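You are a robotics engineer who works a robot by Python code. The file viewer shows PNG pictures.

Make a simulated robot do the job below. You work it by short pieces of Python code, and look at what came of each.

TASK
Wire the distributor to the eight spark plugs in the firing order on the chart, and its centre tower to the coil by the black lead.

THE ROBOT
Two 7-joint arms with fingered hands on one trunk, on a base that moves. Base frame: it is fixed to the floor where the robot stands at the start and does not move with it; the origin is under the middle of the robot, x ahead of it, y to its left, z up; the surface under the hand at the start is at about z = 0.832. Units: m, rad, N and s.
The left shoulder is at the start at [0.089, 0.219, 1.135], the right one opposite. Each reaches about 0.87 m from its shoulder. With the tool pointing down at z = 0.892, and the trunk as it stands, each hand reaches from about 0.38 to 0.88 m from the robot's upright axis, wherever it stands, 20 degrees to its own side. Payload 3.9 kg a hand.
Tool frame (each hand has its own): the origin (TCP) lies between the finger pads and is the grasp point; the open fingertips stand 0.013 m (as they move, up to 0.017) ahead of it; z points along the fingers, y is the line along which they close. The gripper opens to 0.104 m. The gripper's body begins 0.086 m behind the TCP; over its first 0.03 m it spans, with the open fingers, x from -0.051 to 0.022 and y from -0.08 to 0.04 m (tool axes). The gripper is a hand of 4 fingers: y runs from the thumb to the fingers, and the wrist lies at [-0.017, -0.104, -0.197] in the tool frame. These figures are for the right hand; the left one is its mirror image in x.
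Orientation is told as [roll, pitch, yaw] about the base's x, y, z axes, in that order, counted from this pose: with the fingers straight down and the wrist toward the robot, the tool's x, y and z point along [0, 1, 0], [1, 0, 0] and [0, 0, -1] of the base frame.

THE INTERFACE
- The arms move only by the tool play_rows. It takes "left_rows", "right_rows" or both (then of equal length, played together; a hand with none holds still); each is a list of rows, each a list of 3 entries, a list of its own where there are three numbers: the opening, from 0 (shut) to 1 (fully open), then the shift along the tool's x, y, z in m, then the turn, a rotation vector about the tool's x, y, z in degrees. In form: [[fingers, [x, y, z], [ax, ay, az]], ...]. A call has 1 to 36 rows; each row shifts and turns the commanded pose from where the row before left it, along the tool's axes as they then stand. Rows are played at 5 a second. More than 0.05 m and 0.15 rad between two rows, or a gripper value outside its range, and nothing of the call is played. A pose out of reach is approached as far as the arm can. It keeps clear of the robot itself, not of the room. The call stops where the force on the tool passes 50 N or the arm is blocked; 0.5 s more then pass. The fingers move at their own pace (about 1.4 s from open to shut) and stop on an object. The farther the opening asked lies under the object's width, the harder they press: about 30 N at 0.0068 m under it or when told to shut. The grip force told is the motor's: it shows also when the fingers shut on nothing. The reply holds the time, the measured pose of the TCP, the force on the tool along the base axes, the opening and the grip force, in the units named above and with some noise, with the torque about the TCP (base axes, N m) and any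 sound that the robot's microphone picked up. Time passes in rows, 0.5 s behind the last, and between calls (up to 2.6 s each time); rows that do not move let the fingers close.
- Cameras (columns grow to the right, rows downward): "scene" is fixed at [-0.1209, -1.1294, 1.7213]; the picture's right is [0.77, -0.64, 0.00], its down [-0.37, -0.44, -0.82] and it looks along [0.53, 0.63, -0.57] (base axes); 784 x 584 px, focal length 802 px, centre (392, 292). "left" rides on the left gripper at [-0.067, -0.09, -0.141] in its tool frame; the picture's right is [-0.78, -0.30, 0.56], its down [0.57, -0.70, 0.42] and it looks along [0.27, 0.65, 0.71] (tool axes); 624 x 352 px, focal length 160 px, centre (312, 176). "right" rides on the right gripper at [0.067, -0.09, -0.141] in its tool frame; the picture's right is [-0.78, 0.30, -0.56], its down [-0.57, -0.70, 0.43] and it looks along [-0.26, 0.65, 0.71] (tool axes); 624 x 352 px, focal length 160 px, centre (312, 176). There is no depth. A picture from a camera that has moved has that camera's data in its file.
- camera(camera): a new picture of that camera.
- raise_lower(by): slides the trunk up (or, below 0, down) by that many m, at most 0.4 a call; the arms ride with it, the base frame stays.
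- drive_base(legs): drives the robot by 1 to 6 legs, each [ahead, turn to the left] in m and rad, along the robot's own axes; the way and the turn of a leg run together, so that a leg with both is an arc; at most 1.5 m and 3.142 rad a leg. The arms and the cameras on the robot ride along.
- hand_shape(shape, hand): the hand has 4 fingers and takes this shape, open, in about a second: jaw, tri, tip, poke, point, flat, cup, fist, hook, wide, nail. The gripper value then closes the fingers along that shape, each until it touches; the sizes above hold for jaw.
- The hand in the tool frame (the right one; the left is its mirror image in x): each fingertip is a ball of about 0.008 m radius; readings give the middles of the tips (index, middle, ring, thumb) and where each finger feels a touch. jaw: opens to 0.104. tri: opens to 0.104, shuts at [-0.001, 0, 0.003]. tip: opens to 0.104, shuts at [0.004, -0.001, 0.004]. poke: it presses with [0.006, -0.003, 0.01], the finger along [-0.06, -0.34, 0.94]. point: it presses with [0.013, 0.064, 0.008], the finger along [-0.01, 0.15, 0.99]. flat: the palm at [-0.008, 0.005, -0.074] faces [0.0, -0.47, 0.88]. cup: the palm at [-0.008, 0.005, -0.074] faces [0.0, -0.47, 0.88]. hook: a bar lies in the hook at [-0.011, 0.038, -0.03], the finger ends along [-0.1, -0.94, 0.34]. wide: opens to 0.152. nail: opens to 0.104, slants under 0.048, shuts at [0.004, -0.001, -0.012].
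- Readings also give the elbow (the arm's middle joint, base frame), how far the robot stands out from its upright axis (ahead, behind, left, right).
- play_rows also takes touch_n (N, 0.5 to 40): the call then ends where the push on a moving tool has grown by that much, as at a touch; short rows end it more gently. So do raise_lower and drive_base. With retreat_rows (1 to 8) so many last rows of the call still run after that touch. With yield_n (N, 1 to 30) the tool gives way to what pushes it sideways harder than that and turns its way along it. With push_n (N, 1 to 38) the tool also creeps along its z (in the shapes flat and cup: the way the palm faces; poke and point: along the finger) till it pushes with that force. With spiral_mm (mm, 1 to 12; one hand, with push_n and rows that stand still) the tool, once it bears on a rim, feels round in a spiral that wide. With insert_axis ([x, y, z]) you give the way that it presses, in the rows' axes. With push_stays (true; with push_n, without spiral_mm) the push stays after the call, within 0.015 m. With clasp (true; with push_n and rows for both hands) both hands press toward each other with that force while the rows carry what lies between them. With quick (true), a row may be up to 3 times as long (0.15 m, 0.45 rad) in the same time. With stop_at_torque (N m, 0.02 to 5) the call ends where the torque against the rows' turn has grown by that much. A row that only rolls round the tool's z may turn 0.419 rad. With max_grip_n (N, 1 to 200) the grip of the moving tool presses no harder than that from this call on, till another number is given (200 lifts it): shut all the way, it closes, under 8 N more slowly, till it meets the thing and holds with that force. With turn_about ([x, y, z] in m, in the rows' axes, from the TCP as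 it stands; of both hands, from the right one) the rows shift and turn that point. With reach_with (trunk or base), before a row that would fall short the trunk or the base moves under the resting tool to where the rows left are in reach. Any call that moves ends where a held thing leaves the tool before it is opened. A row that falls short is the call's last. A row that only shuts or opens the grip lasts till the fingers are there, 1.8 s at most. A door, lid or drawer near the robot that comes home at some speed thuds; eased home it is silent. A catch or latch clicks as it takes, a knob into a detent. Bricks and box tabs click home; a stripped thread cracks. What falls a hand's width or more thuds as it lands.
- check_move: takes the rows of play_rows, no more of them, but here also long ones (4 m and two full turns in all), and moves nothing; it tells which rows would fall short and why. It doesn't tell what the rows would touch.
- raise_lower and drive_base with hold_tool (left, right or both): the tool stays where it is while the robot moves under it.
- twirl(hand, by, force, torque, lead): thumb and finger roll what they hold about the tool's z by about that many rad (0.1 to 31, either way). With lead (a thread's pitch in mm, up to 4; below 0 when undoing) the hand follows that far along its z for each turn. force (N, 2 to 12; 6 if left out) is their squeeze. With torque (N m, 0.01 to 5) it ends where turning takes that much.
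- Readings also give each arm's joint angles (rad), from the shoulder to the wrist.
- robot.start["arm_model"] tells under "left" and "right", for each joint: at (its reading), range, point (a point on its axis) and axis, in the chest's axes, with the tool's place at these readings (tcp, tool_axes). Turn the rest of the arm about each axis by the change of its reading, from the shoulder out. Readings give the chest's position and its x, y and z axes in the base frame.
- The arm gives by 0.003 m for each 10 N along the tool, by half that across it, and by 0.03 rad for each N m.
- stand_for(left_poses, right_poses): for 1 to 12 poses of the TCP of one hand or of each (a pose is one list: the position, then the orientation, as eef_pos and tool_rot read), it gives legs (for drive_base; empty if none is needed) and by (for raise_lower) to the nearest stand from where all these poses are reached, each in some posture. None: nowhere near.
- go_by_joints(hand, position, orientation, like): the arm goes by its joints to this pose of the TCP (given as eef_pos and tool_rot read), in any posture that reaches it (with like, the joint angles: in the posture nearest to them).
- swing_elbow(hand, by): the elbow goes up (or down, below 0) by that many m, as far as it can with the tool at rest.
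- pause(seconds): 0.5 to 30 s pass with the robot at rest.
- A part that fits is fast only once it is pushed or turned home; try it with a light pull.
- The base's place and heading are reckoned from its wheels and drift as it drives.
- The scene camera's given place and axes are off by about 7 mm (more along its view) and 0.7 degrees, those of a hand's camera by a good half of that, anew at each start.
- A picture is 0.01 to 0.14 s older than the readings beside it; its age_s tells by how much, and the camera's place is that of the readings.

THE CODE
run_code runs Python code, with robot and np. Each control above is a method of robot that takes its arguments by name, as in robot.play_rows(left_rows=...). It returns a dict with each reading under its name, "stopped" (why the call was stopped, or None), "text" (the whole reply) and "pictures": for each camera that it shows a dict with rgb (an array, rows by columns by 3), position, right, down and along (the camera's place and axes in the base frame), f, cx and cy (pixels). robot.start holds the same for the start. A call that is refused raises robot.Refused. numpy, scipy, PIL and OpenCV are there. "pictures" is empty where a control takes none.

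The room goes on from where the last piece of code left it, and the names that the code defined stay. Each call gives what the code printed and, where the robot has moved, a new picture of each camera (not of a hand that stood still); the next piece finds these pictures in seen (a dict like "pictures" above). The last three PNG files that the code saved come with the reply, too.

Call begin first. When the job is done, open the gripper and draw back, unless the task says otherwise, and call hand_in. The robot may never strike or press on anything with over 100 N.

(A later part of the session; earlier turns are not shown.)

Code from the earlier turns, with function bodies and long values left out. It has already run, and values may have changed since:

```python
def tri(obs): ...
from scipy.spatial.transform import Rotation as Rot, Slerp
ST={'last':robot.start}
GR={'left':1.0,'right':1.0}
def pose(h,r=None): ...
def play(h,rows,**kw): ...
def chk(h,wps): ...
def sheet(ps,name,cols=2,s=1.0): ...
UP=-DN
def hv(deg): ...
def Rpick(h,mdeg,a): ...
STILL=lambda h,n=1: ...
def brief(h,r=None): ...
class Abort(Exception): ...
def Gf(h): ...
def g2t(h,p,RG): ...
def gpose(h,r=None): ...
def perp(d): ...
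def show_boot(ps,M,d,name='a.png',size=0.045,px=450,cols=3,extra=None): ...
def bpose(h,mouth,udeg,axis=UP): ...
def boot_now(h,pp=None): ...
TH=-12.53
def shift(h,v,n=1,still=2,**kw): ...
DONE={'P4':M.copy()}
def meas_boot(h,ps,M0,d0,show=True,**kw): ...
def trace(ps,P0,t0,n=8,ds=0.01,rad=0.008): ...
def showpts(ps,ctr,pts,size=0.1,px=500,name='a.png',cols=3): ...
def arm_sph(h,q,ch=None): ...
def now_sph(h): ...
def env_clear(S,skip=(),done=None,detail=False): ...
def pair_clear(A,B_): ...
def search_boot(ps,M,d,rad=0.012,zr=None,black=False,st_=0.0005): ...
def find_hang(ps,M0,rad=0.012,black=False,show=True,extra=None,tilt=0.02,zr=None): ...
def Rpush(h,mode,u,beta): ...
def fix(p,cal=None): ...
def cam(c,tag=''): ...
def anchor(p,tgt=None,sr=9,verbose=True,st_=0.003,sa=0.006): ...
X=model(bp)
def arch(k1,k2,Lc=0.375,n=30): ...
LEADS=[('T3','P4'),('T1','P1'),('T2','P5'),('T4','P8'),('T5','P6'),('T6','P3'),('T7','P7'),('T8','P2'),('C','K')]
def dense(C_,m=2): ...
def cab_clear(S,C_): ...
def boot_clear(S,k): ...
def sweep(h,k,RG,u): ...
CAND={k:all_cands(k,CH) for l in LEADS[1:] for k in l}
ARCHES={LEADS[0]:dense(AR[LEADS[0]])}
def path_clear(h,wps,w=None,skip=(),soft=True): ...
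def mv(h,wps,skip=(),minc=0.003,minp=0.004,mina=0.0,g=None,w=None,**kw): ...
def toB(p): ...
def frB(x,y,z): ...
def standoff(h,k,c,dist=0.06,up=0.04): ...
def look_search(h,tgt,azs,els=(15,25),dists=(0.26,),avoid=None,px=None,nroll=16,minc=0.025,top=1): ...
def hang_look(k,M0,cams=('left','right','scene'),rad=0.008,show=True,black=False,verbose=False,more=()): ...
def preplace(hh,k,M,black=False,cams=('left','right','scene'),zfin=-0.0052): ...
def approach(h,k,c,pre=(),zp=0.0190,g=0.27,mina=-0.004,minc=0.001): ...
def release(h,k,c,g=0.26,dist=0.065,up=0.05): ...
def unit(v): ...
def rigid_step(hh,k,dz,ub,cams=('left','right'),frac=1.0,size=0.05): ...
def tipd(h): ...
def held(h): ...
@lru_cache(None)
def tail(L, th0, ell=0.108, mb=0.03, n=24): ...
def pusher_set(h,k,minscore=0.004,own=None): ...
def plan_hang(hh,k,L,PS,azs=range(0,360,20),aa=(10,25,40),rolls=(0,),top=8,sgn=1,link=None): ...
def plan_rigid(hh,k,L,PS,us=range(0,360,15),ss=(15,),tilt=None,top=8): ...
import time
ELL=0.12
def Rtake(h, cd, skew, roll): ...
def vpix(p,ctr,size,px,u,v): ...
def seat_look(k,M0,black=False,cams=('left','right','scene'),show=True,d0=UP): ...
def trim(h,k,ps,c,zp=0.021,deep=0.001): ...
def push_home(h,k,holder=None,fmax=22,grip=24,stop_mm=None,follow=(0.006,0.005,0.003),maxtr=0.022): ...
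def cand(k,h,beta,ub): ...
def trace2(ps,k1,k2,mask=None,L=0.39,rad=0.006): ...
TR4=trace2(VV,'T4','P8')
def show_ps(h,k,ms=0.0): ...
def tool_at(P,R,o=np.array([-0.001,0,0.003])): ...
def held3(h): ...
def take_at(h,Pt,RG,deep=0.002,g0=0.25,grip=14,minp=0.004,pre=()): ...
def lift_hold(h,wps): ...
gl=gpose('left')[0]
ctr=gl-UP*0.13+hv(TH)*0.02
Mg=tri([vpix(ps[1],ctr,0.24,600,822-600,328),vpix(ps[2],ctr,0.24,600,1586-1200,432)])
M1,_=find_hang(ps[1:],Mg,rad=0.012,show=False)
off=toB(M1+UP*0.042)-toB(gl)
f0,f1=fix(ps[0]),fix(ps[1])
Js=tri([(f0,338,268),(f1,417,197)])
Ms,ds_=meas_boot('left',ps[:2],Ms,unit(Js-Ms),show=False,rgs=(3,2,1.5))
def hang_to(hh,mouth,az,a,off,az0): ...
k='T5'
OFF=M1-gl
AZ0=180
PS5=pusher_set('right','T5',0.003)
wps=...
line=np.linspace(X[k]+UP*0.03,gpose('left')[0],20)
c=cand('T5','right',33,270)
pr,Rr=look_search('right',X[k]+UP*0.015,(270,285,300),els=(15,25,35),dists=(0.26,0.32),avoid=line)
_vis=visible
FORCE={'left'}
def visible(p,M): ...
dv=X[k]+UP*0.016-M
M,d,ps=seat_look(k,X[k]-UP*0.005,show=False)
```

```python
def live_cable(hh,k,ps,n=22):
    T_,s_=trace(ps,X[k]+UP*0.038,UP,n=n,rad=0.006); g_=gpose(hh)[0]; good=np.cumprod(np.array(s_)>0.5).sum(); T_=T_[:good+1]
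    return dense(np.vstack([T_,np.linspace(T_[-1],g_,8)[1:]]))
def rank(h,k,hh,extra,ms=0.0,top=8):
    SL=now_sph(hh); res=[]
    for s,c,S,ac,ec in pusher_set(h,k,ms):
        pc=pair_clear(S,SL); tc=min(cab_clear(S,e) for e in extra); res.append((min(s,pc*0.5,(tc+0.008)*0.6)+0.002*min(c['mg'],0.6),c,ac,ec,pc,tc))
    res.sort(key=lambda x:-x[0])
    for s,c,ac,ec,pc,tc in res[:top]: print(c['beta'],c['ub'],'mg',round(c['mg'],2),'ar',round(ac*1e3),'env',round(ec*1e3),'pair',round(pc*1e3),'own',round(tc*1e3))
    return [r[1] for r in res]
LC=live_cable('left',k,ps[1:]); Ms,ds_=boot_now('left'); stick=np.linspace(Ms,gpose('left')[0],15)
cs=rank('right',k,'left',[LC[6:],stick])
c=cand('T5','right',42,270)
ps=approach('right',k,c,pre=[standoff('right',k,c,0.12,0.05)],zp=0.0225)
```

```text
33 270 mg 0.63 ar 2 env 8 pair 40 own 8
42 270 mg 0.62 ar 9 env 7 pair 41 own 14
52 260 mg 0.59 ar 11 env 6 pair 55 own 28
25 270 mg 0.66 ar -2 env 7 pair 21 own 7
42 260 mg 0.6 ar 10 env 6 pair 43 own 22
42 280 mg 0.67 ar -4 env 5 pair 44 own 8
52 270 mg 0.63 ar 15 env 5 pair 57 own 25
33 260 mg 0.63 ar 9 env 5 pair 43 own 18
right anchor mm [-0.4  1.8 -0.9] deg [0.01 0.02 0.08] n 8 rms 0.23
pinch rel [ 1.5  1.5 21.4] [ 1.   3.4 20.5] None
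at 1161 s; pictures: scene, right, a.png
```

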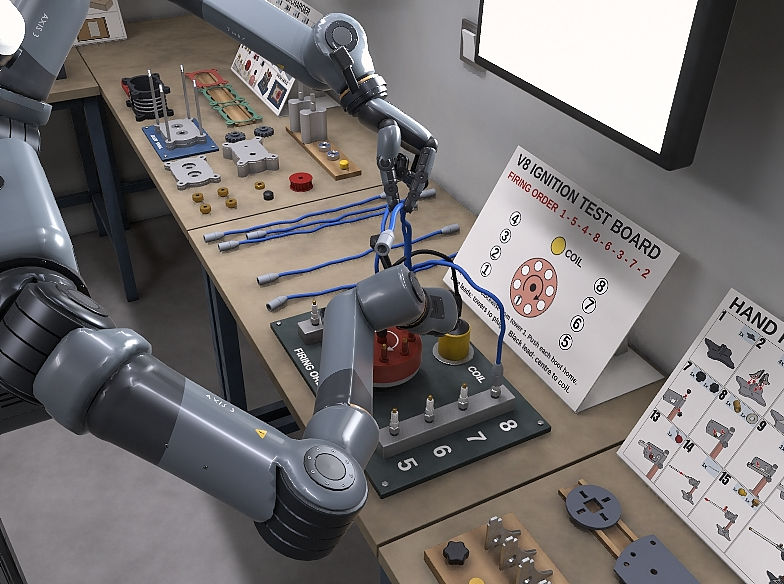

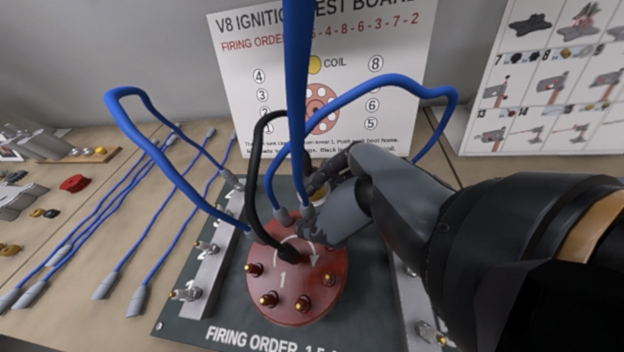

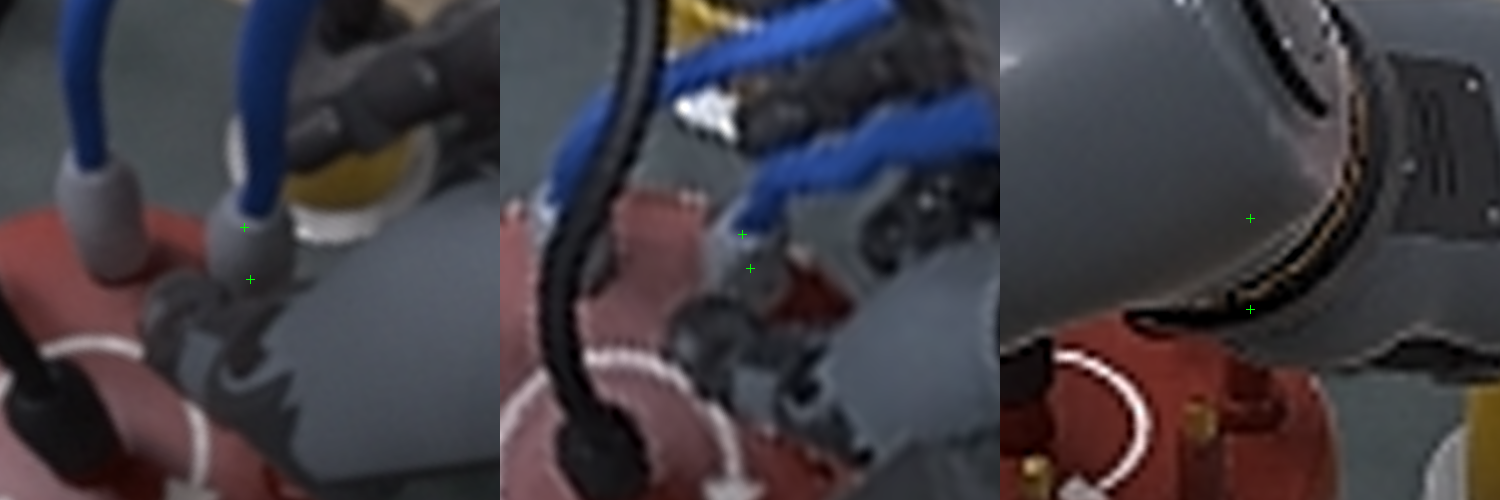

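```python
def finish(h,k,c,ps,hh,zp=0.0225,up=0.04,dist=0.07,**kw):
    trim(h,k,ps,c,zp,0.001); sn=push_home(h,k,hh,**kw)
    if hh: held(hh)
    release(h,k,c,dist=dist,up=up); 
    if sn: DONE[k]=None
    M,d,ps=seat_look(k,X[k]-UP*0.018)
    if sn: DONE[k]=M
    return sn,ps
sn,ps=finish('right',k,c,ps,'left')
```

```text
trim [-1.  -1.5  1.6]
closed 0.0127 [[0.0059, 0.0071, 0.0035], None, None, [-0.0008, -0.0092, 0.0028]] [-0.97, 0.36, 0.36]
3.4mm/2N(-1,0)w11.3, 5.7mm/4N(-0,-0)w11.4, 7.4mm/4N(-0,-0)w11.4, 7.6mm/6N(0,-0)w11.4, 8.8mm/7N(0,-1)w11.4, 10.8mm/8N(-1,-1)w11.8, 11.0mm/9N(0,-0)w11.8, 9.7mm/11N(1,0)w11.8, 11.0mm/12N(1,0)w11.9, 11.4mm/14N(-1,-1)w12.0, 11.2mm/15N(-0,-1)w11.9, 15.7mm/12N(0,0)w11.9 snap, 15.9mm/14N(0,-0)w11.9, 16.2mm/16N(-0,-1)w11.9, 17.1mm/17N(-0,-0)w11.9
F [-0.42 -0.48 17.03] drift [ -0.   -1.  -17.1] touch [[0.0075, 0.0075, 0.0034], None, None, [0.0015, -0.0092, 0.0019]]
snap True unloaded [0.   2.26 1.01]
mouth rel [  0.8   1.2 -20.8] top rel [-2.  -0.7 21. ] [0.75, 0.79] ['left', 'right']
at 1194 s; pictures: scene, right, left, a.png
```

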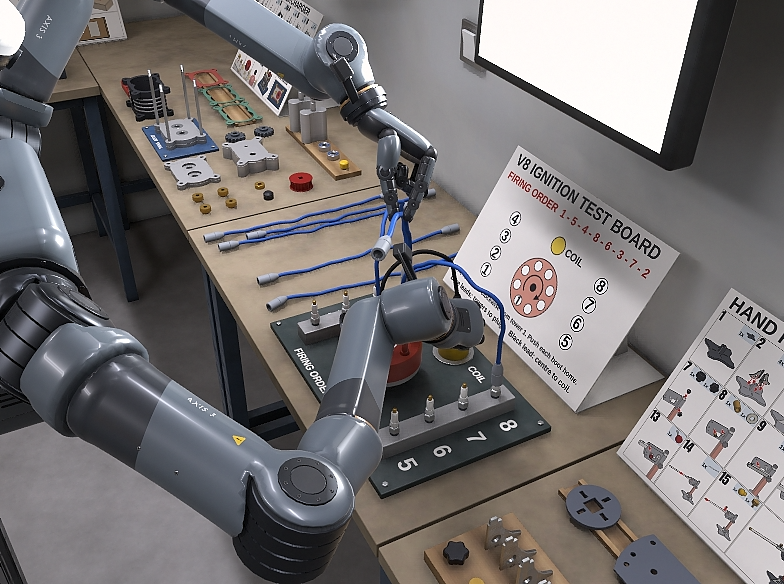

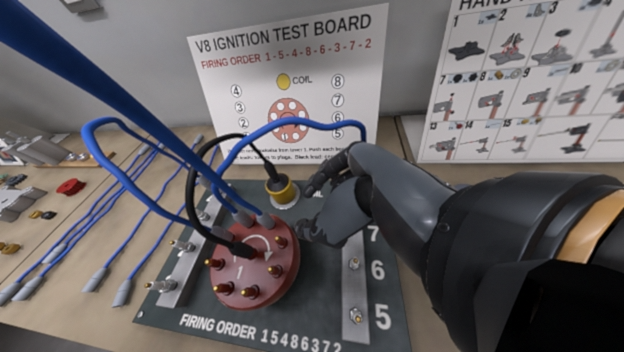

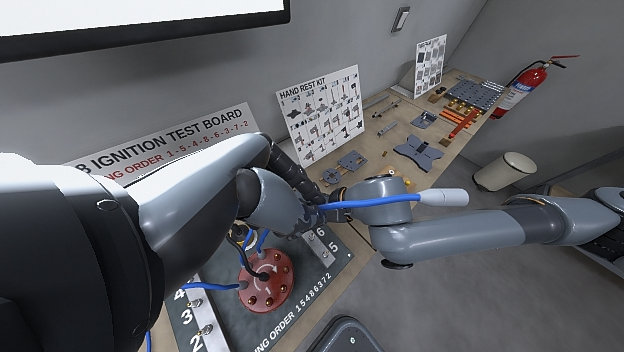

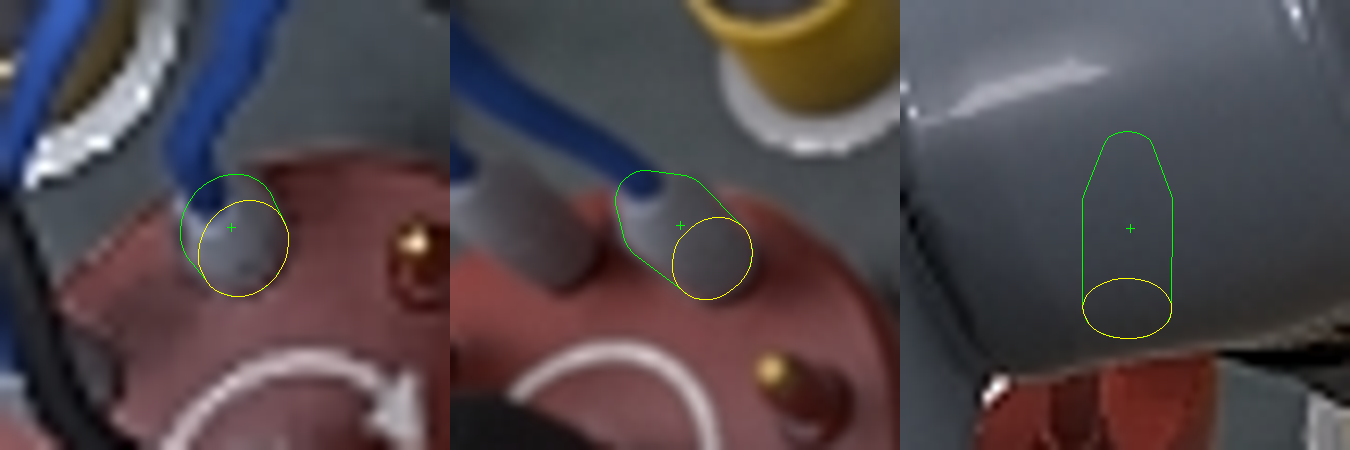

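```python
k='P6'; PS6=pusher_set('right','P6',0.006)
a2=plan_rigid('left','P6',0.102,PS6,us=range(120,260,10),ss=(22,),top=10)
```

```text
13.7 u130 s22 mg0.91 env48 ar24 | push 52,280 mg0.61 ar61 env17 pair52 q[1.1, 0.7, -1.3, 1.6, -0.2, 0.4, 0.2]
13.7 u140 s22 mg0.79 env57 ar55 | push 52,290 mg0.73 ar53 env14 pair52 q[1.0, 0.7, -1.3, 1.7, -0.2, 0.1, 0.2]
13.7 u150 s22 mg0.69 env74 ar73 | push 52,300 mg0.88 ar42 env12 pair52 q[1.0, 0.7, -1.3, 1.8, -0.2, -0.1, 0.2]
13.7 u160 s22 mg0.64 env91 ar75 | push 52,300 mg0.88 ar42 env12 pair50 q[0.9, 0.7, -1.3, 1.9, -0.3, -0.4, 0.2]
13.6 u170 s22 mg0.62 env108 ar76 | push 52,300 mg0.88 ar42 env12 pair44 q[0.9, 0.6, -1.3, 1.9, -0.3, -0.6, 0.2]
13.6 u180 s22 mg0.65 env111 ar78 | push 52,300 mg0.88 ar42 env12 pair36 q[0.9, 0.4, -1.3, 1.9, -0.4, -0.9, 0.2]
13.5 u190 s22 mg0.71 env111 ar80 | push 52,300 mg0.88 ar42 env12 pair25 q[0.8, 0.3, -1.3, 1.8, -0.4, -1.1, 0.2]
7.6 u200 s22 mg0.58 env111 ar82 | push 52,300 mg0.88 ar42 env12 pair13 q[0.8, 0.2, -1.2, 1.7, -0.5, -1.3, 0.2]
at 1194 s; pictures: none, as the robot has not moved
```

```python
def turn_path(hh,k,kt,ub,dz=0.05,sag=0.012,extra_up=0.0):
    p0_,R0_=pose(hh); p1,R1=bpose(hh,X[k]+UP*dz,ub+TH); rv=Rot.from_matrix(R0_.T@R1).as_rotvec(); oth=now_sph('left' if hh=='right' else 'right'); wps=[]
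    for t in (0.0,0.25,0.5,0.75,1.0):
        pp=p0_+(p1-p0_)*t-UP*sag*(1-t)+UP*extra_up*np.sin(np.pi*t); RR=R0_@Rot.from_rotvec(rv*t).as_matrix(); gp=pp+RR@Gf(hh)[0]; M_,d_=boot_now(hh,(pp,RR)); st_=np.c_[np.linspace(M_,gp,14),np.full(14,0.009)]
        print(t,toB(gp).round(3),'span',np.linalg.norm(gp-X[kt]-UP*0.0225).round(3),'mouth',toB(M_).round(3),'other',round(pair_clear(st_,oth),3),'arch',round(min(cab_clear(st_,C_) for C_ in ARCHES.values()),3),'env',round(env_clear(st_)[0],3)); wps.append((pp,RR))
    print(path_clear(hh,wps),chk(hh,wps).split('\n')[0][:120]); return wps
def find_rigid(hh,k,cams=('left','right','scene'),rad=0.035,size=0.06):
    ps=[anchor(cam(n),X[k],verbose=False) for n in ('left','right','scene')]; M_,d_=boot_now(hh); use=[p for p in ps if p['cam'] in cams and visible(p,M_)]; g_=gpose(hh)[0]; best=None; a,b=perp(d_)
    for x in np.arange(-0.3,0.31,0.1):
        for y in np.arange(-0.3,0.31,0.1):
            dd=unit(d_+a*x+b*y); Rr=Rot.align_vectors([dd],[d_])[0].as_matrix(); M0=g_+Rr@(M_-g_)
            M,s1,_=search_boot(use,M0,dd,0.010,None,False,0.001)
            if best is None or sum(s1)>best[0]: best=(sum(s1),M,dd,s1)
    print(best[3],[p['cam'] for p in use]); good=[p for p,s in zip(use,best[3]) if s>0.55]
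    M,d=meas_boot(hh,good,best[1],best[2],show=False,rgs=(2,1.5,1.5)); show_boot(ps,M,d,extra=[X[k]],size=size)
    print('rel mm',((M-X[k])*1000).round(1),'tilt',np.degrees(np.arccos(d[2])).round(1)); return M,d,ps
c=cand('P6','right',52,290); ub=155
mv('right',[(pose('right')[0]+hv(TH+270)*0.07,pose('right')[1]),standoff('right',k,c,0.10,0.05)],step=0.025)
wps=turn_path('left',k,'T5',ub)
```

```text
0.0 [ 0.568 -0.326  1.192] span 0.257 mouth [ 0.484 -0.437  1.214] other 0.151 arch 0.145 env 0.236
0.25 [ 0.578 -0.339  1.168] span 0.238 mouth [ 0.471 -0.426  1.138] other 0.145 arch 0.124 env 0.219
0.5 [ 0.589 -0.351  1.144] span 0.221 mouth [ 0.487 -0.405  1.061] other 0.149 arch 0.106 env 0.152
0.75 [ 0.6   -0.364  1.12 ] span 0.206 mouth [ 0.533 -0.385  0.998] other 0.104 arch 0.093 env 0.079
1.0 [ 0.612 -0.377  1.097] span 0.196 mouth [ 0.598 -0.373  0.957] other 0.082 arch 0.073 env 0.037
(0.1594, 'C', 0.1331, 0.1, 0.0701, 'T4') every row is in reach
at 1197 s; pictures: scene, right
```

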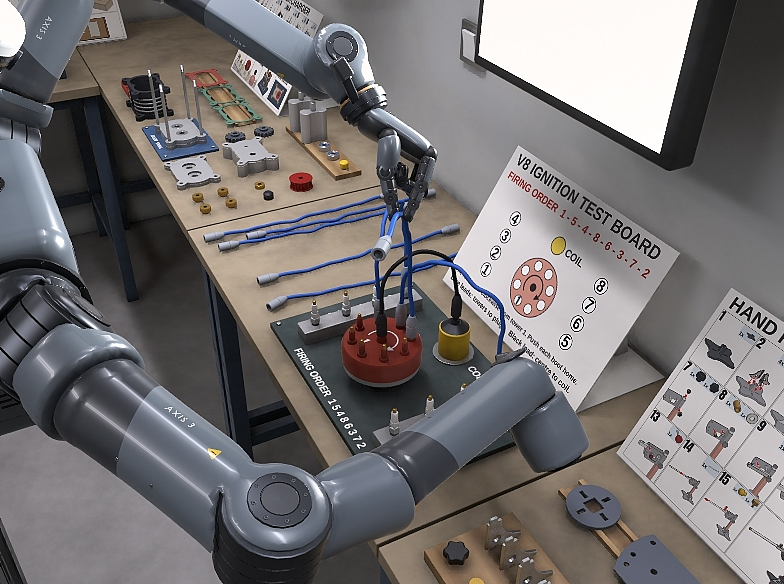

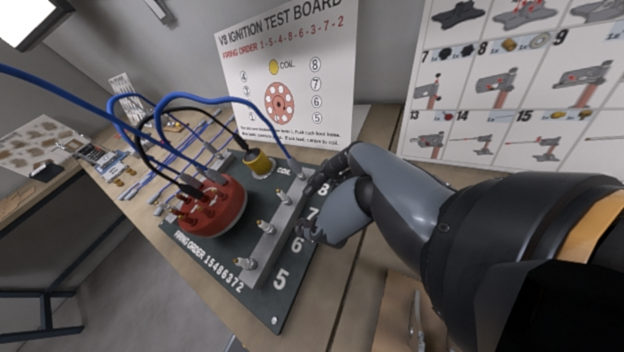

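```python
mv('left',wps,step=0.012,astep=0.06,touch_n=4); held('left'); brief('left'); play('left',STILL('left',3))
M,d,ps=find_rigid('left',k)
```

```text
left p=[0.5156, -0.4984, 1.1028] rpy=[  53.9  -14.6 -117.2] F=[0.08, -0.19, -0.29] w=0.0 gf=13.7 q=[1.68, 0.8, -1.75, 1.71, -0.82, -0.12, 1.65] 
[1.3, 0.99, 0.99] ['left', 'right', 'scene']
mouth [ 0.4784 -0.4905  0.959 ] axis [ 0.2728 -0.0524  0.9606] in tool [-0.1359 -0.0265  0.0539] [ 0.9238  0.1664 -0.3447]
rel mm [-24.7   0.8  52.5] tilt 16.1
at 1207 s; pictures: scene, left, a.png
```

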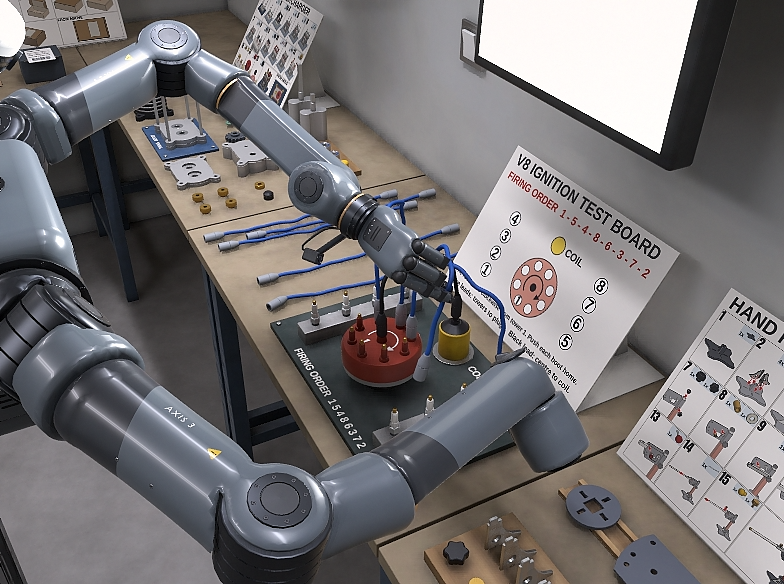

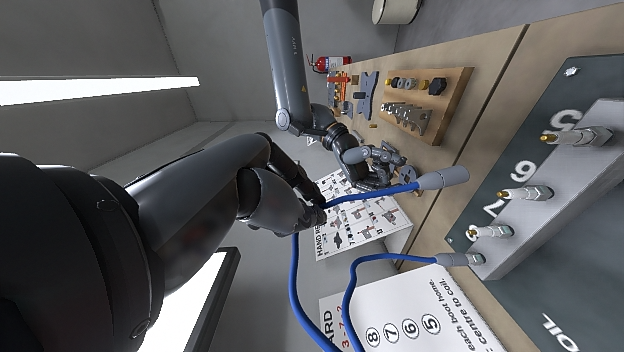

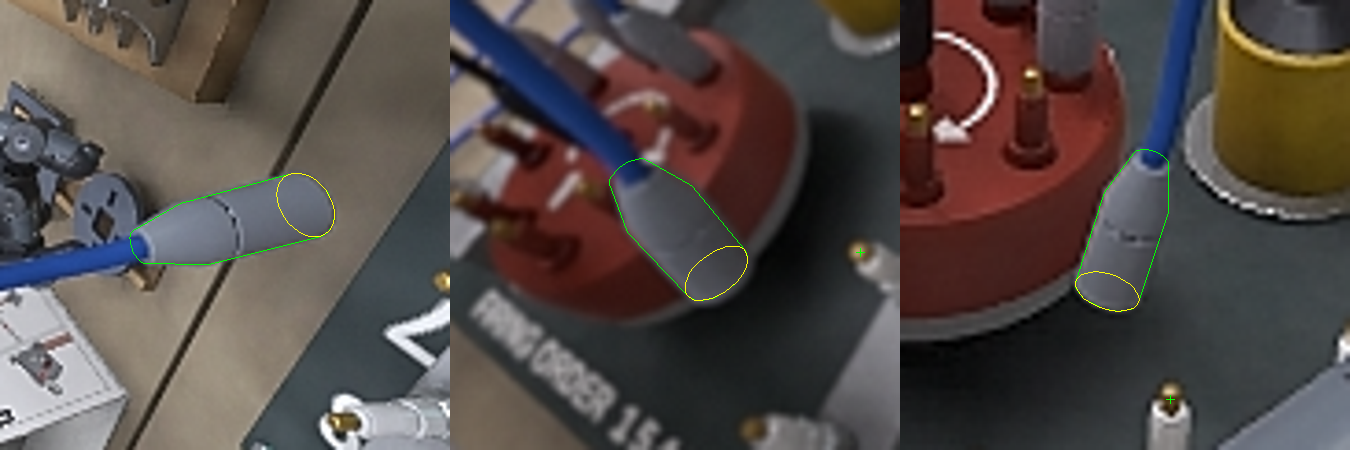

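```python
def rigid_place(hh,k,ub,cams=('left','right','scene')):
    for dz in (0.024,0.011,0.0095,0.0095):
        M,d,ps=rigid_step(hh,k,dz,ub,cams=cams,size=0.04); held(hh)
        if dz<0.012 and np.linalg.norm((M-X[k])[:2])<0.0013 and d[2]>0.997: break
    else:
        if np.linalg.norm((M-X[k])[:2])>0.003: raise Abort('not centred')
    ims=show_boot(ps,M,d,None,extra=[X[k]])
    dv=X[k]+UP*(-0.005)-M; shift(hh,dv*[0.8,0.8,0.1],2,2); r=shift(hh,dv*[0,0,0.9],7,4,touch_n=3)
    M,d,ps=seat_look(k,X[k]-UP*0.005,cams=cams,show=False); sheet(ims[:len(ps)]+show_boot(ps,M,d,None,extra=[X[k]]),'a.png',len(ps)); return M,d,ps
M,d,ps=rigid_place('left',k,ub)
```

```text
[1.24, 1.11, 0.92] [1.25, 1.12, 0.95]
mouth [ 0.4989 -0.4878  0.9318] axis [ 0.066  -0.028   0.9974] in tool [-0.1379 -0.0265  0.0469] [ 0.9502  0.1505 -0.2727]
rel mm [-4.1  3.5 25.2] tilt 4.1
[1.26, 1.04, 1.01] [1.28, 1.06, 1.02]
mouth [ 0.5024 -0.4878  0.9173] axis [ 0.0179 -0.0077  0.9998] in tool [-0.1367 -0.0279  0.0451] [ 0.9552  0.1475 -0.2567]
rel mm [-0.7  3.6 10.8] tilt 1.1
[1.26, 1.02, 0.93] [1.26, 1.03, 0.98]
mouth [ 0.5025 -0.492   0.9119] axis [ 0.017  -0.0077  0.9998] in tool [-0.1383 -0.0284  0.0435] [ 0.9589  0.1498 -0.241 ]
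rel mm [-0.5 -0.6  5.3] tilt 1.1
mouth rel [ 0.5 -0.3 -4. ] top rel [ 0.7 -0.2 38. ] [1.22, 0.99, 1.01] ['left', 'right', 'scene']
at 1219 s; pictures: scene, left, a.png
```

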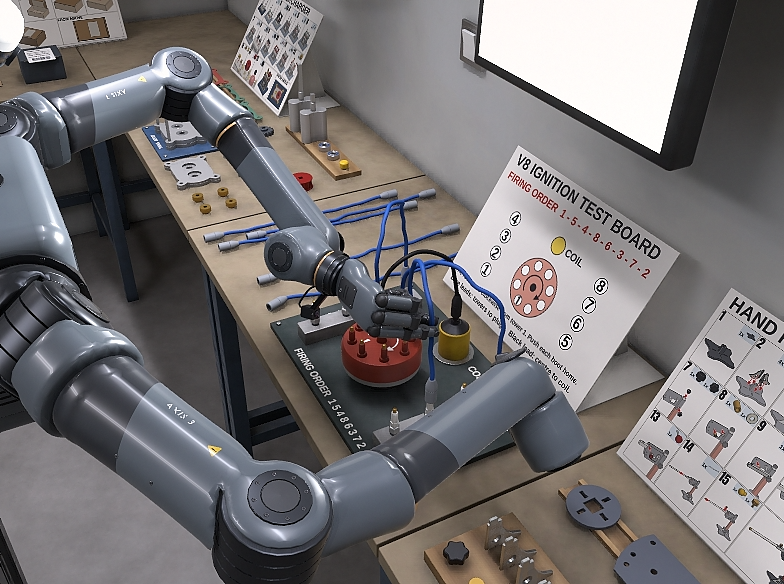

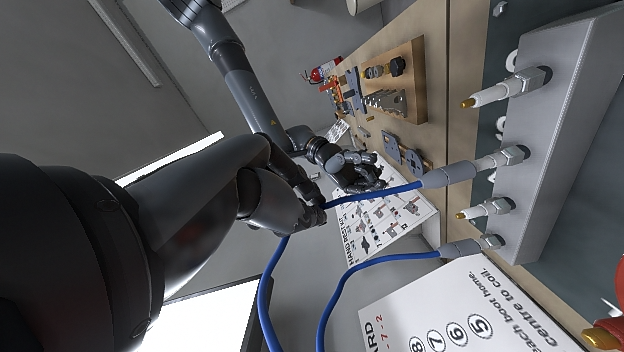

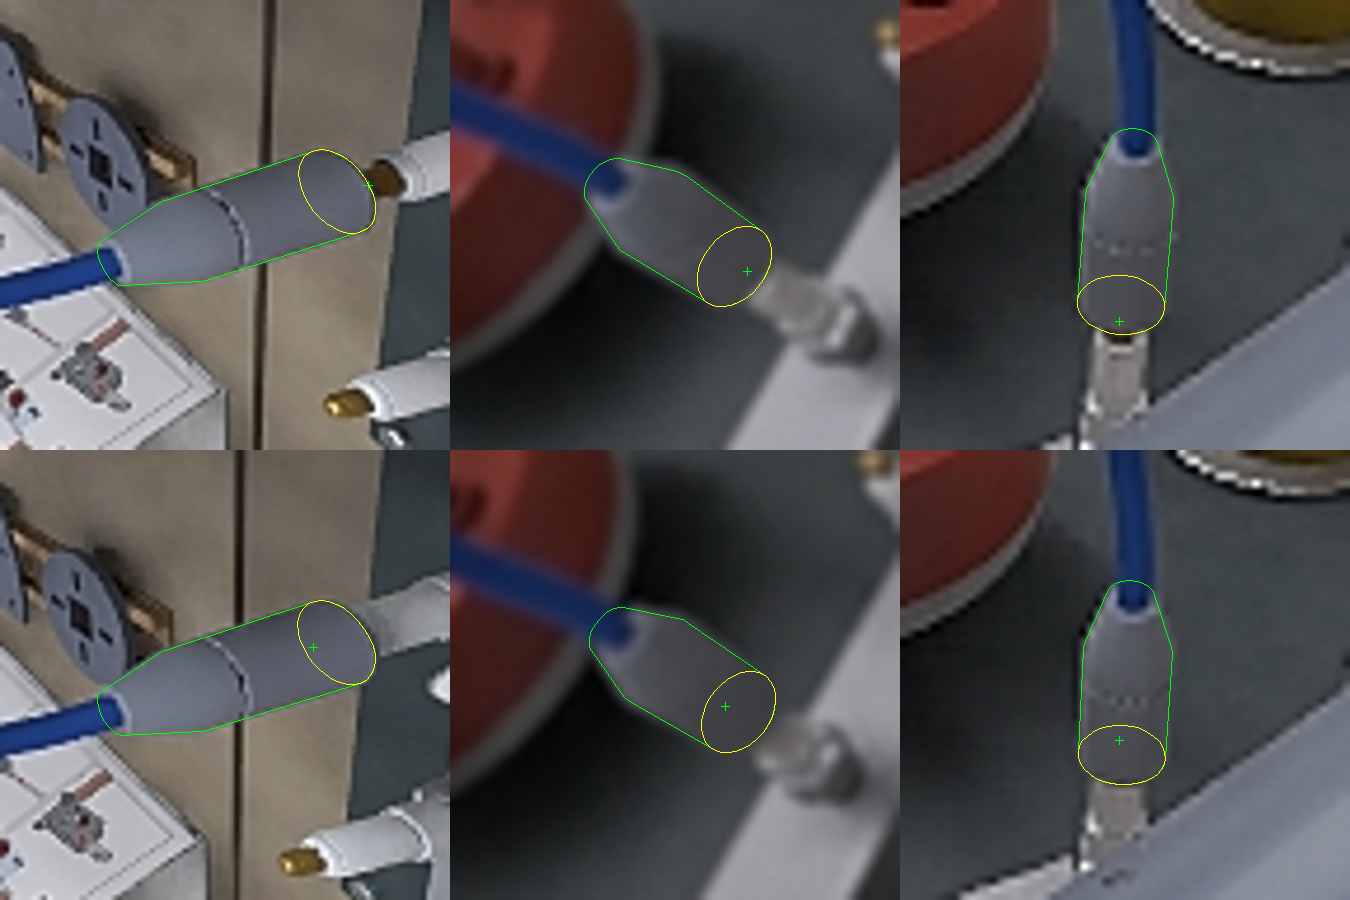

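```python
ps=approach('right',k,c,zp=0.0235)
sn,ps=finish('right',k,c,ps,'left',zp=0.0235)
```

```text
right anchor mm [0.3 2.  0.1] deg [-0.05 -0.07  0.09] n 4 rms 0.37
pinch rel [-0.9  2.2 24.5] [-0.6  4.2 24.6] None
trim [ 0.6 -2.2 -1. ]
closed 0.0127 [[0.0062, 0.0069, 0.0029], None, None, [0.0004, -0.0103, 0.0016]] [-0.62, -0.15, 0.31]
2.4mm/0N(-2,0)w11.9, 2.6mm/2N(0,0)w12.0, 7.0mm/1N(1,0)w12.0, 8.4mm/3N(1,0)w12.4, 8.1mm/6N(1,-0)w12.4, 8.6mm/5N(1,-0)w12.5, 9.0mm/7N(-0,-0)w12.4, 9.5mm/9N(-0,-1)w12.4, 10.3mm/11N(0,-0)w12.3, 13.0mm/9N(-1,-0)w12.3 snap, 13.5mm/10N(-0,-0)w12.3, 14.5mm/12N(-1,0)w12.3, 14.5mm/14N(-1,0)w12.3, 14.7mm/17N(-1,-0)w12.4
F [-1.15 -0.34 16.57] drift [  0.6  -0.2 -14.7] touch [[0.0075, 0.0075, 0.0035], None, None, [0.0022, -0.0095, 0.0019]]
snap True unloaded [0.22 0.43 1.22]
tips [[-0.0067, 0.0057, 0.0049], [0.0116, -0.002, -0.0584], [0.0303, -0.0043, -0.064], [0.0002, -0.0097, 0.0039]]
Traceback (most recent call last):
  File "code198", line 2, in <module>
    sn,ps=finish('right',k,c,ps,'left',zp=0.0235)
          ~~~~~~^^^^^^^^^^^^^^^^^^^^^^^^^^^^^^^^^
  File "code193", line 3, in finish
    if hh: held(hh)
           ~~~~^^^^
  File "code133", line 5, in held
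    if not 0.017<tipd(h)<0.022: print('tips',ST['last'][h+'_fingertips']); raise Abort('cable lost?')
                                                                           ^^^^^^^^^^^^^^^^^^^^^^^^^^
Abort: cable lost?
at 1249 s; pictures: scene, right, left, a.png
```

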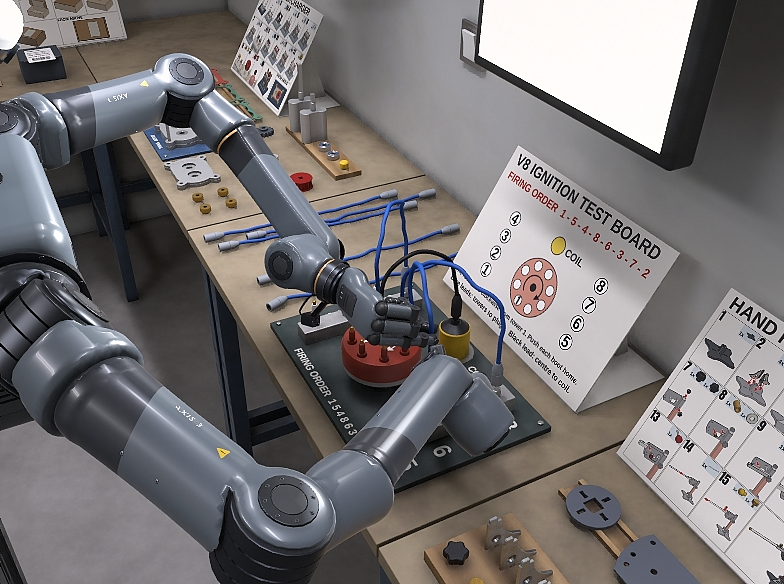

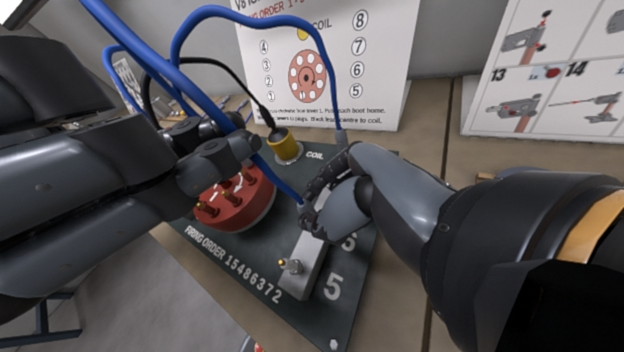

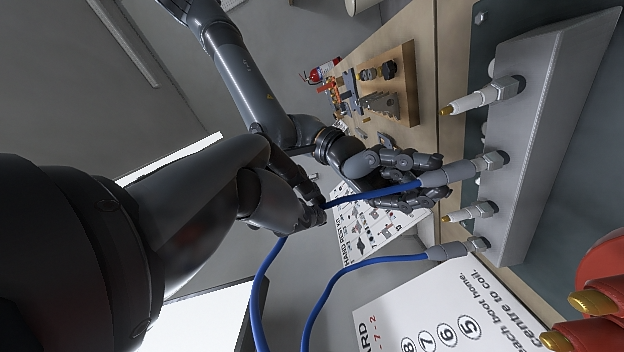

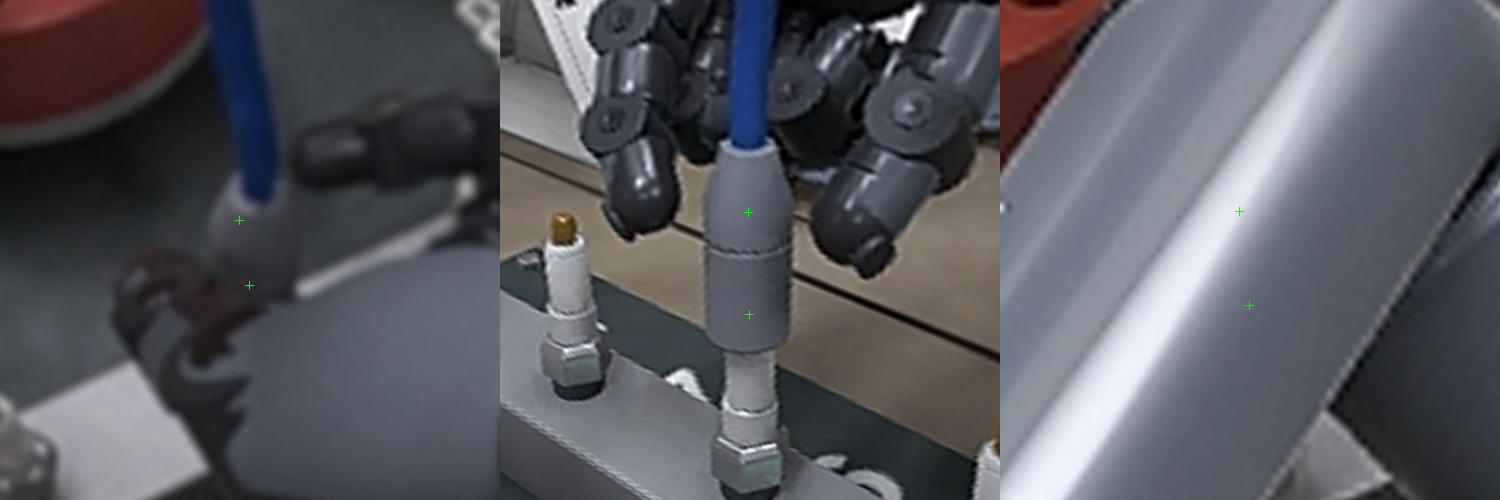

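```python
def held(h):
    if not 0.0162<tipd(h)<0.022: print('tips',ST['last'][h+'_fingertips']); raise Abort('cable lost?')
release('right',k,c,dist=0.085); DONE[k]=None
M,d,ps=seat_look(k,X[k]-UP*0.019); DONE[k]=M
def let_go(hh,back=((0.035,0),(0.06,0.03),(0.09,0.12))):
    GR[hh]=0.28; play(hh,STILL(hh,3)); g_,RG=gpose(hh); z=RG[:,2]
    mv(hh,[g2t(hh,g_-z*a+UP*b,RG) for a,b in back],step=0.012,touch_n=5,mina=-0.002)
let_go('left')
```

```text
mouth rel [ -0.4   1.  -18.2] top rel [ 0.1 -1.  23.7] [1.21, 0.81, 0.72] ['left', 'right', 'scene']
at 1265 s; pictures: scene, right, left, a.png
```

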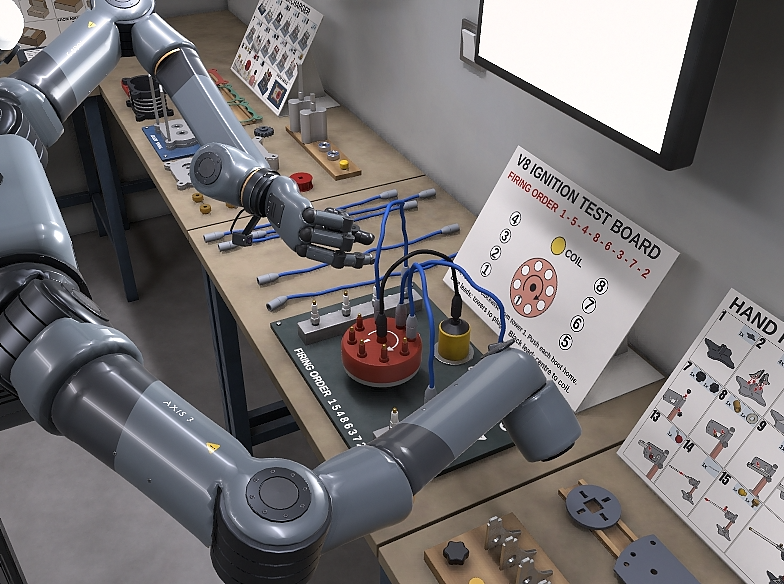

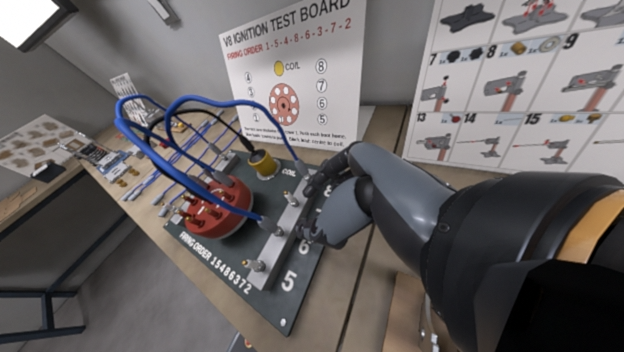

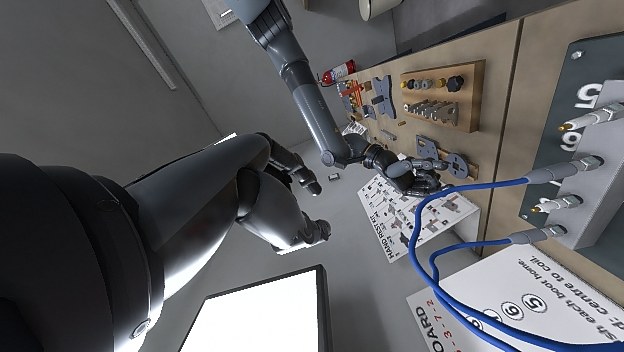

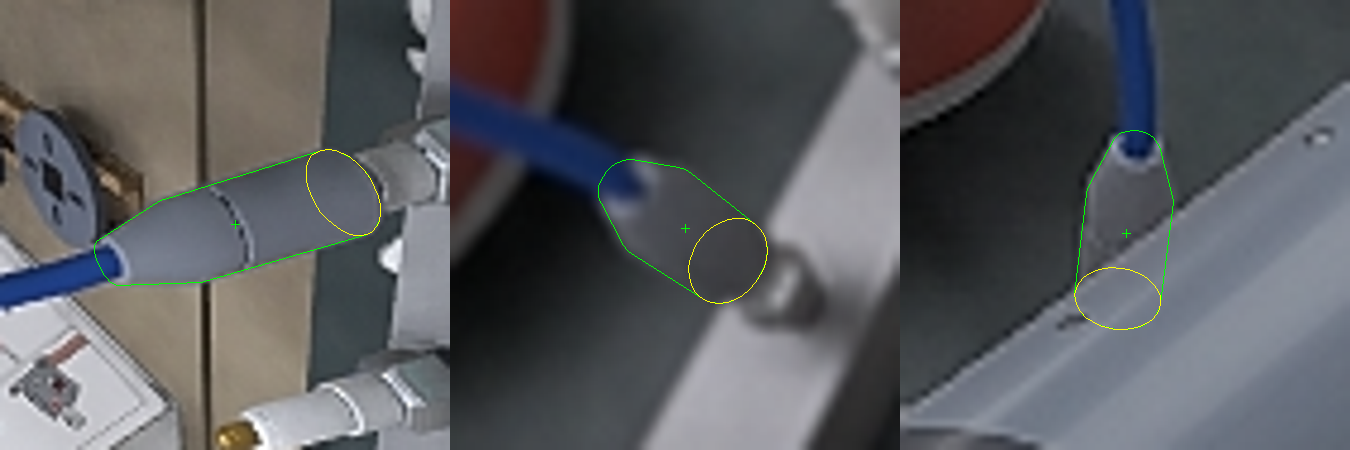

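```python
V=[anchor(cam(n),verbose=False) for n in ('scene','left','right')]
TR5=trace2(V,'T5','P6'); ARCHES[('T5','P6')]=dense(TR5)
showpts(V,X['T6']+UP*0.06+hv(TH+270)*0.03,np.vstack([TR5,TR4[::2]]),0.16,600)
print(toB(TR5)[::3].round(3))
REM=[l for l in LEADS if l not in ARCHES]; print(REM)
ARM={l:dense(arch(*l,Lc=0.39)) for l in REM}
t0=time.time(); TAB={}
for l in REM:
    for kk in l:
        rows=[]
        for c in CAND[kk]:
            if c['mode']!='up': continue
            h=c['h']; u=c['ub']+TH; S=np.vstack([sweep(h,kk,Rpush(h,'up',u,c['beta']),u),arm_sph(h,c['q'])])
            ec=env_clear(S,skip=(kk,))[0]; ac=min(cab_clear(S,C_) for C_ in ARCHES.values())
            if ec<-0.002 or ac<-0.012: continue
            rows.append(dict(c=c,ec=ec,ac=ac,bc={m:min(boot_clear(S,x) for x in m) for m in REM if m!=l},sc={m:cab_clear(S,ARM[m]) for m in REM if m!=l}))
        TAB[kk]=rows
print(time.time()-t0)
def sc_(r,done):
    rg=min([r['ec']]+[r['bc'][m] for m in done]); so=min([r['ac']]+[r['sc'][m] for m in done]); return min(rg,0.012,(so+0.012)*0.6)-0.01*max(0,0.3-r['c']['mg']),rg,so
def best_for(l,done,h):
    o=[]
    for kk in l:
        rr=[r for r in TAB[kk] if r['c']['h']==h]
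        if not rr: return (-0.02,[])
        r=max(rr,key=lambda r:sc_(r,done)[0]); s=sc_(r,done); o.append((s[0],kk,r['c']['beta'],r['c']['ub'],round(s[1]*1e3),round(s[2]*1e3),round(float(r['c']['mg']),2)))
    return (min(x[0] for x in o),[x[1:] for x in o])
import itertools
res=[]; cache={}
for od in itertools.permutations(REM):
    tot=0; st_=[]
    for i,l in enumerate(od):
        key=(l,tuple(sorted(od[:i])))
        if key not in cache: cache[key]={h:best_for(l,od[:i],h) for h in ('right','left')}
        b=cache[key]; h=max(b,key=lambda h:b[h][0]+(0.001 if h=='right' else 0)); tot+=np.exp(-b[h][0]/0.003); st_.append((l,h,b))
    res.append((tot,st_))
res.sort(key=lambda x:x[0])
for tot,st_ in res[:3]:
    print(round(tot,2))
    for l,h,b in st_: print('  ',l,h,'R',round(b['right'][0]*1e3),b['right'][1],'L',round(b['left'][0]*1e3),b['left'][1])
```

```text
T5 P6 gap 0.0032 n 38 min score 0.58 0.86
[[ 0.638 -0.241  0.96 ]
 [ 0.634 -0.245  0.989]
 [ 0.631 -0.243  1.019]
 [ 0.627 -0.251  1.047]
 [ 0.622 -0.269  1.07 ]
 [ 0.614 -0.289  1.09 ]
 [ 0.608 -0.317  1.096]
 [ 0.6   -0.342  1.078]
 [ 0.594 -0.367  1.063]
 [ 0.59  -0.382  1.038]
 [ 0.59  -0.385  1.008]
 [ 0.592 -0.38   0.979]
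 [ 0.597 -0.376  0.95 ]]
[('T1', 'P1'), ('T2', 'P5'), ('T6', 'P3'), ('T7', 'P7'), ('T8', 'P2')]
10.19812297821045
1.46
   ('T6', 'P3') right R 8 [('T6', 33, 230, 8, 4, 0.42), ('P3', 33, 210, 16, 11, 0.16)] L 4 [('T6', 42, 210, 5, 3, 0.19), ('P3', 25, 100, 16, 18, 0.61)]
   ('T2', 'P5') right R 11 [('T2', 25, 180, 11, 16, 0.31), ('P5', 25, 160, 36, 9, 0.43)] L 8 [('T2', 33, 180, 8, 13, 0.4), ('P5', 25, 100, 16, 19, 0.47)]
   ('T1', 'P1') right R 9 [('T1', 33, 230, 10, 15, 0.25), ('P1', 25, 250, 23, 20, 0.37)] L 6 [('T1', 33, 210, 6, 1, 0.32), ('P1', 25, 40, 17, 28, 0.51)]
   ('T7', 'P7') right R 8 [('T7', 33, 180, 8, 3, 0.5), ('P7', 42, 270, 13, 14, 0.7)] L -9 [('T7', 25, 180, 11, 3, 0.31), ('P7', 42, 130, -9, -26, 0.31)]
   ('T8', 'P2') right R -1 [('T8', 42, 210, -1, 5, 0.29), ('P2', 42, 230, 2, -11, 0.29)] L -1 [('T8', 52, 200, -1, 4, 0.32), ('P2', 42, 90, 13, 14, 0.47)]
1.48
   ('T6', 'P3') right R 8 [('T6', 33, 230, 8, 4, 0.42), ('P3', 33, 210, 16, 11, 0.16)] L 4 [('T6', 42, 210, 5, 3, 0.19), ('P3', 25, 100, 16, 18, 0.61)]
   ('T2', 'P5') right R 11 [('T2', 25, 180, 11, 16, 0.31), ('P5', 25, 160, 36, 9, 0.43)] L 8 [('T2', 33, 180, 8, 13, 0.4), ('P5', 25, 100, 16, 19, 0.47)]
   ('T7', 'P7') right R 8 [('T7', 33, 180, 8, 13, 0.5), ('P7', 42, 270, 13, 14, 0.7)] L -9 [('T7', 25, 180, 11, 3, 0.31), ('P7', 42, 130, -9, -26, 0.31)]
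   ('T1', 'P1') right R 8 [('T1', 25, 230, 9, 6, 0.25), ('P1', 25, 250, 23, 20, 0.37)] L 6 [('T1', 33, 210, 6, 1, 0.32), ('P1', 25, 40, 17, 28, 0.51)]
   ('T8', 'P2') right R -1 [('T8', 42, 210, -1, 5, 0.29), ('P2', 42, 230, 2, -11, 0.29)] L -1 [('T8', 52, 200, -1, 4, 0.32), ('P2', 42, 90, 13, 14, 0.47)]
1.48
   ('T6', 'P3') right R 8 [('T6', 33, 230, 8, 4, 0.42), ('P3', 33, 210, 16, 11, 0.16)] L 4 [('T6', 42, 210, 5, 3, 0.19), ('P3', 25, 100, 16, 18, 0.61)]
   ('T7', 'P7') right R 8 [('T7', 33, 180, 8, 13, 0.5), ('P7', 42, 270, 13, 14, 0.7)] L -3 [('T7', 25, 180, 11, 12, 0.31), ('P7', 33, 130, -3, -12, 0.32)]
   ('T2', 'P5') right R 11 [('T2', 25, 180, 11, 16, 0.31), ('P5', 25, 180, 40, 18, 0.36)] L 8 [('T2', 33, 180, 8, 13, 0.4), ('P5', 25, 110, 21, 17, 0.36)]
   ('T1', 'P1') right R 8 [('T1', 25, 230, 9, 6, 0.25), ('P1', 25, 250, 23, 20, 0.37)] L 6 [('T1', 33, 210, 6, 1, 0.32), ('P1', 25, 40, 17, 28, 0.51)]
   ('T8', 'P2') right R -1 [('T8', 42, 210, -1, 5, 0.29), ('P2', 42, 230, 2, -11, 0.29)] L -1 [('T8', 52, 200, -1, 4, 0.32), ('P2', 42, 90, 13, 14, 0.47)]
at 1265 s; pictures: a.png
```

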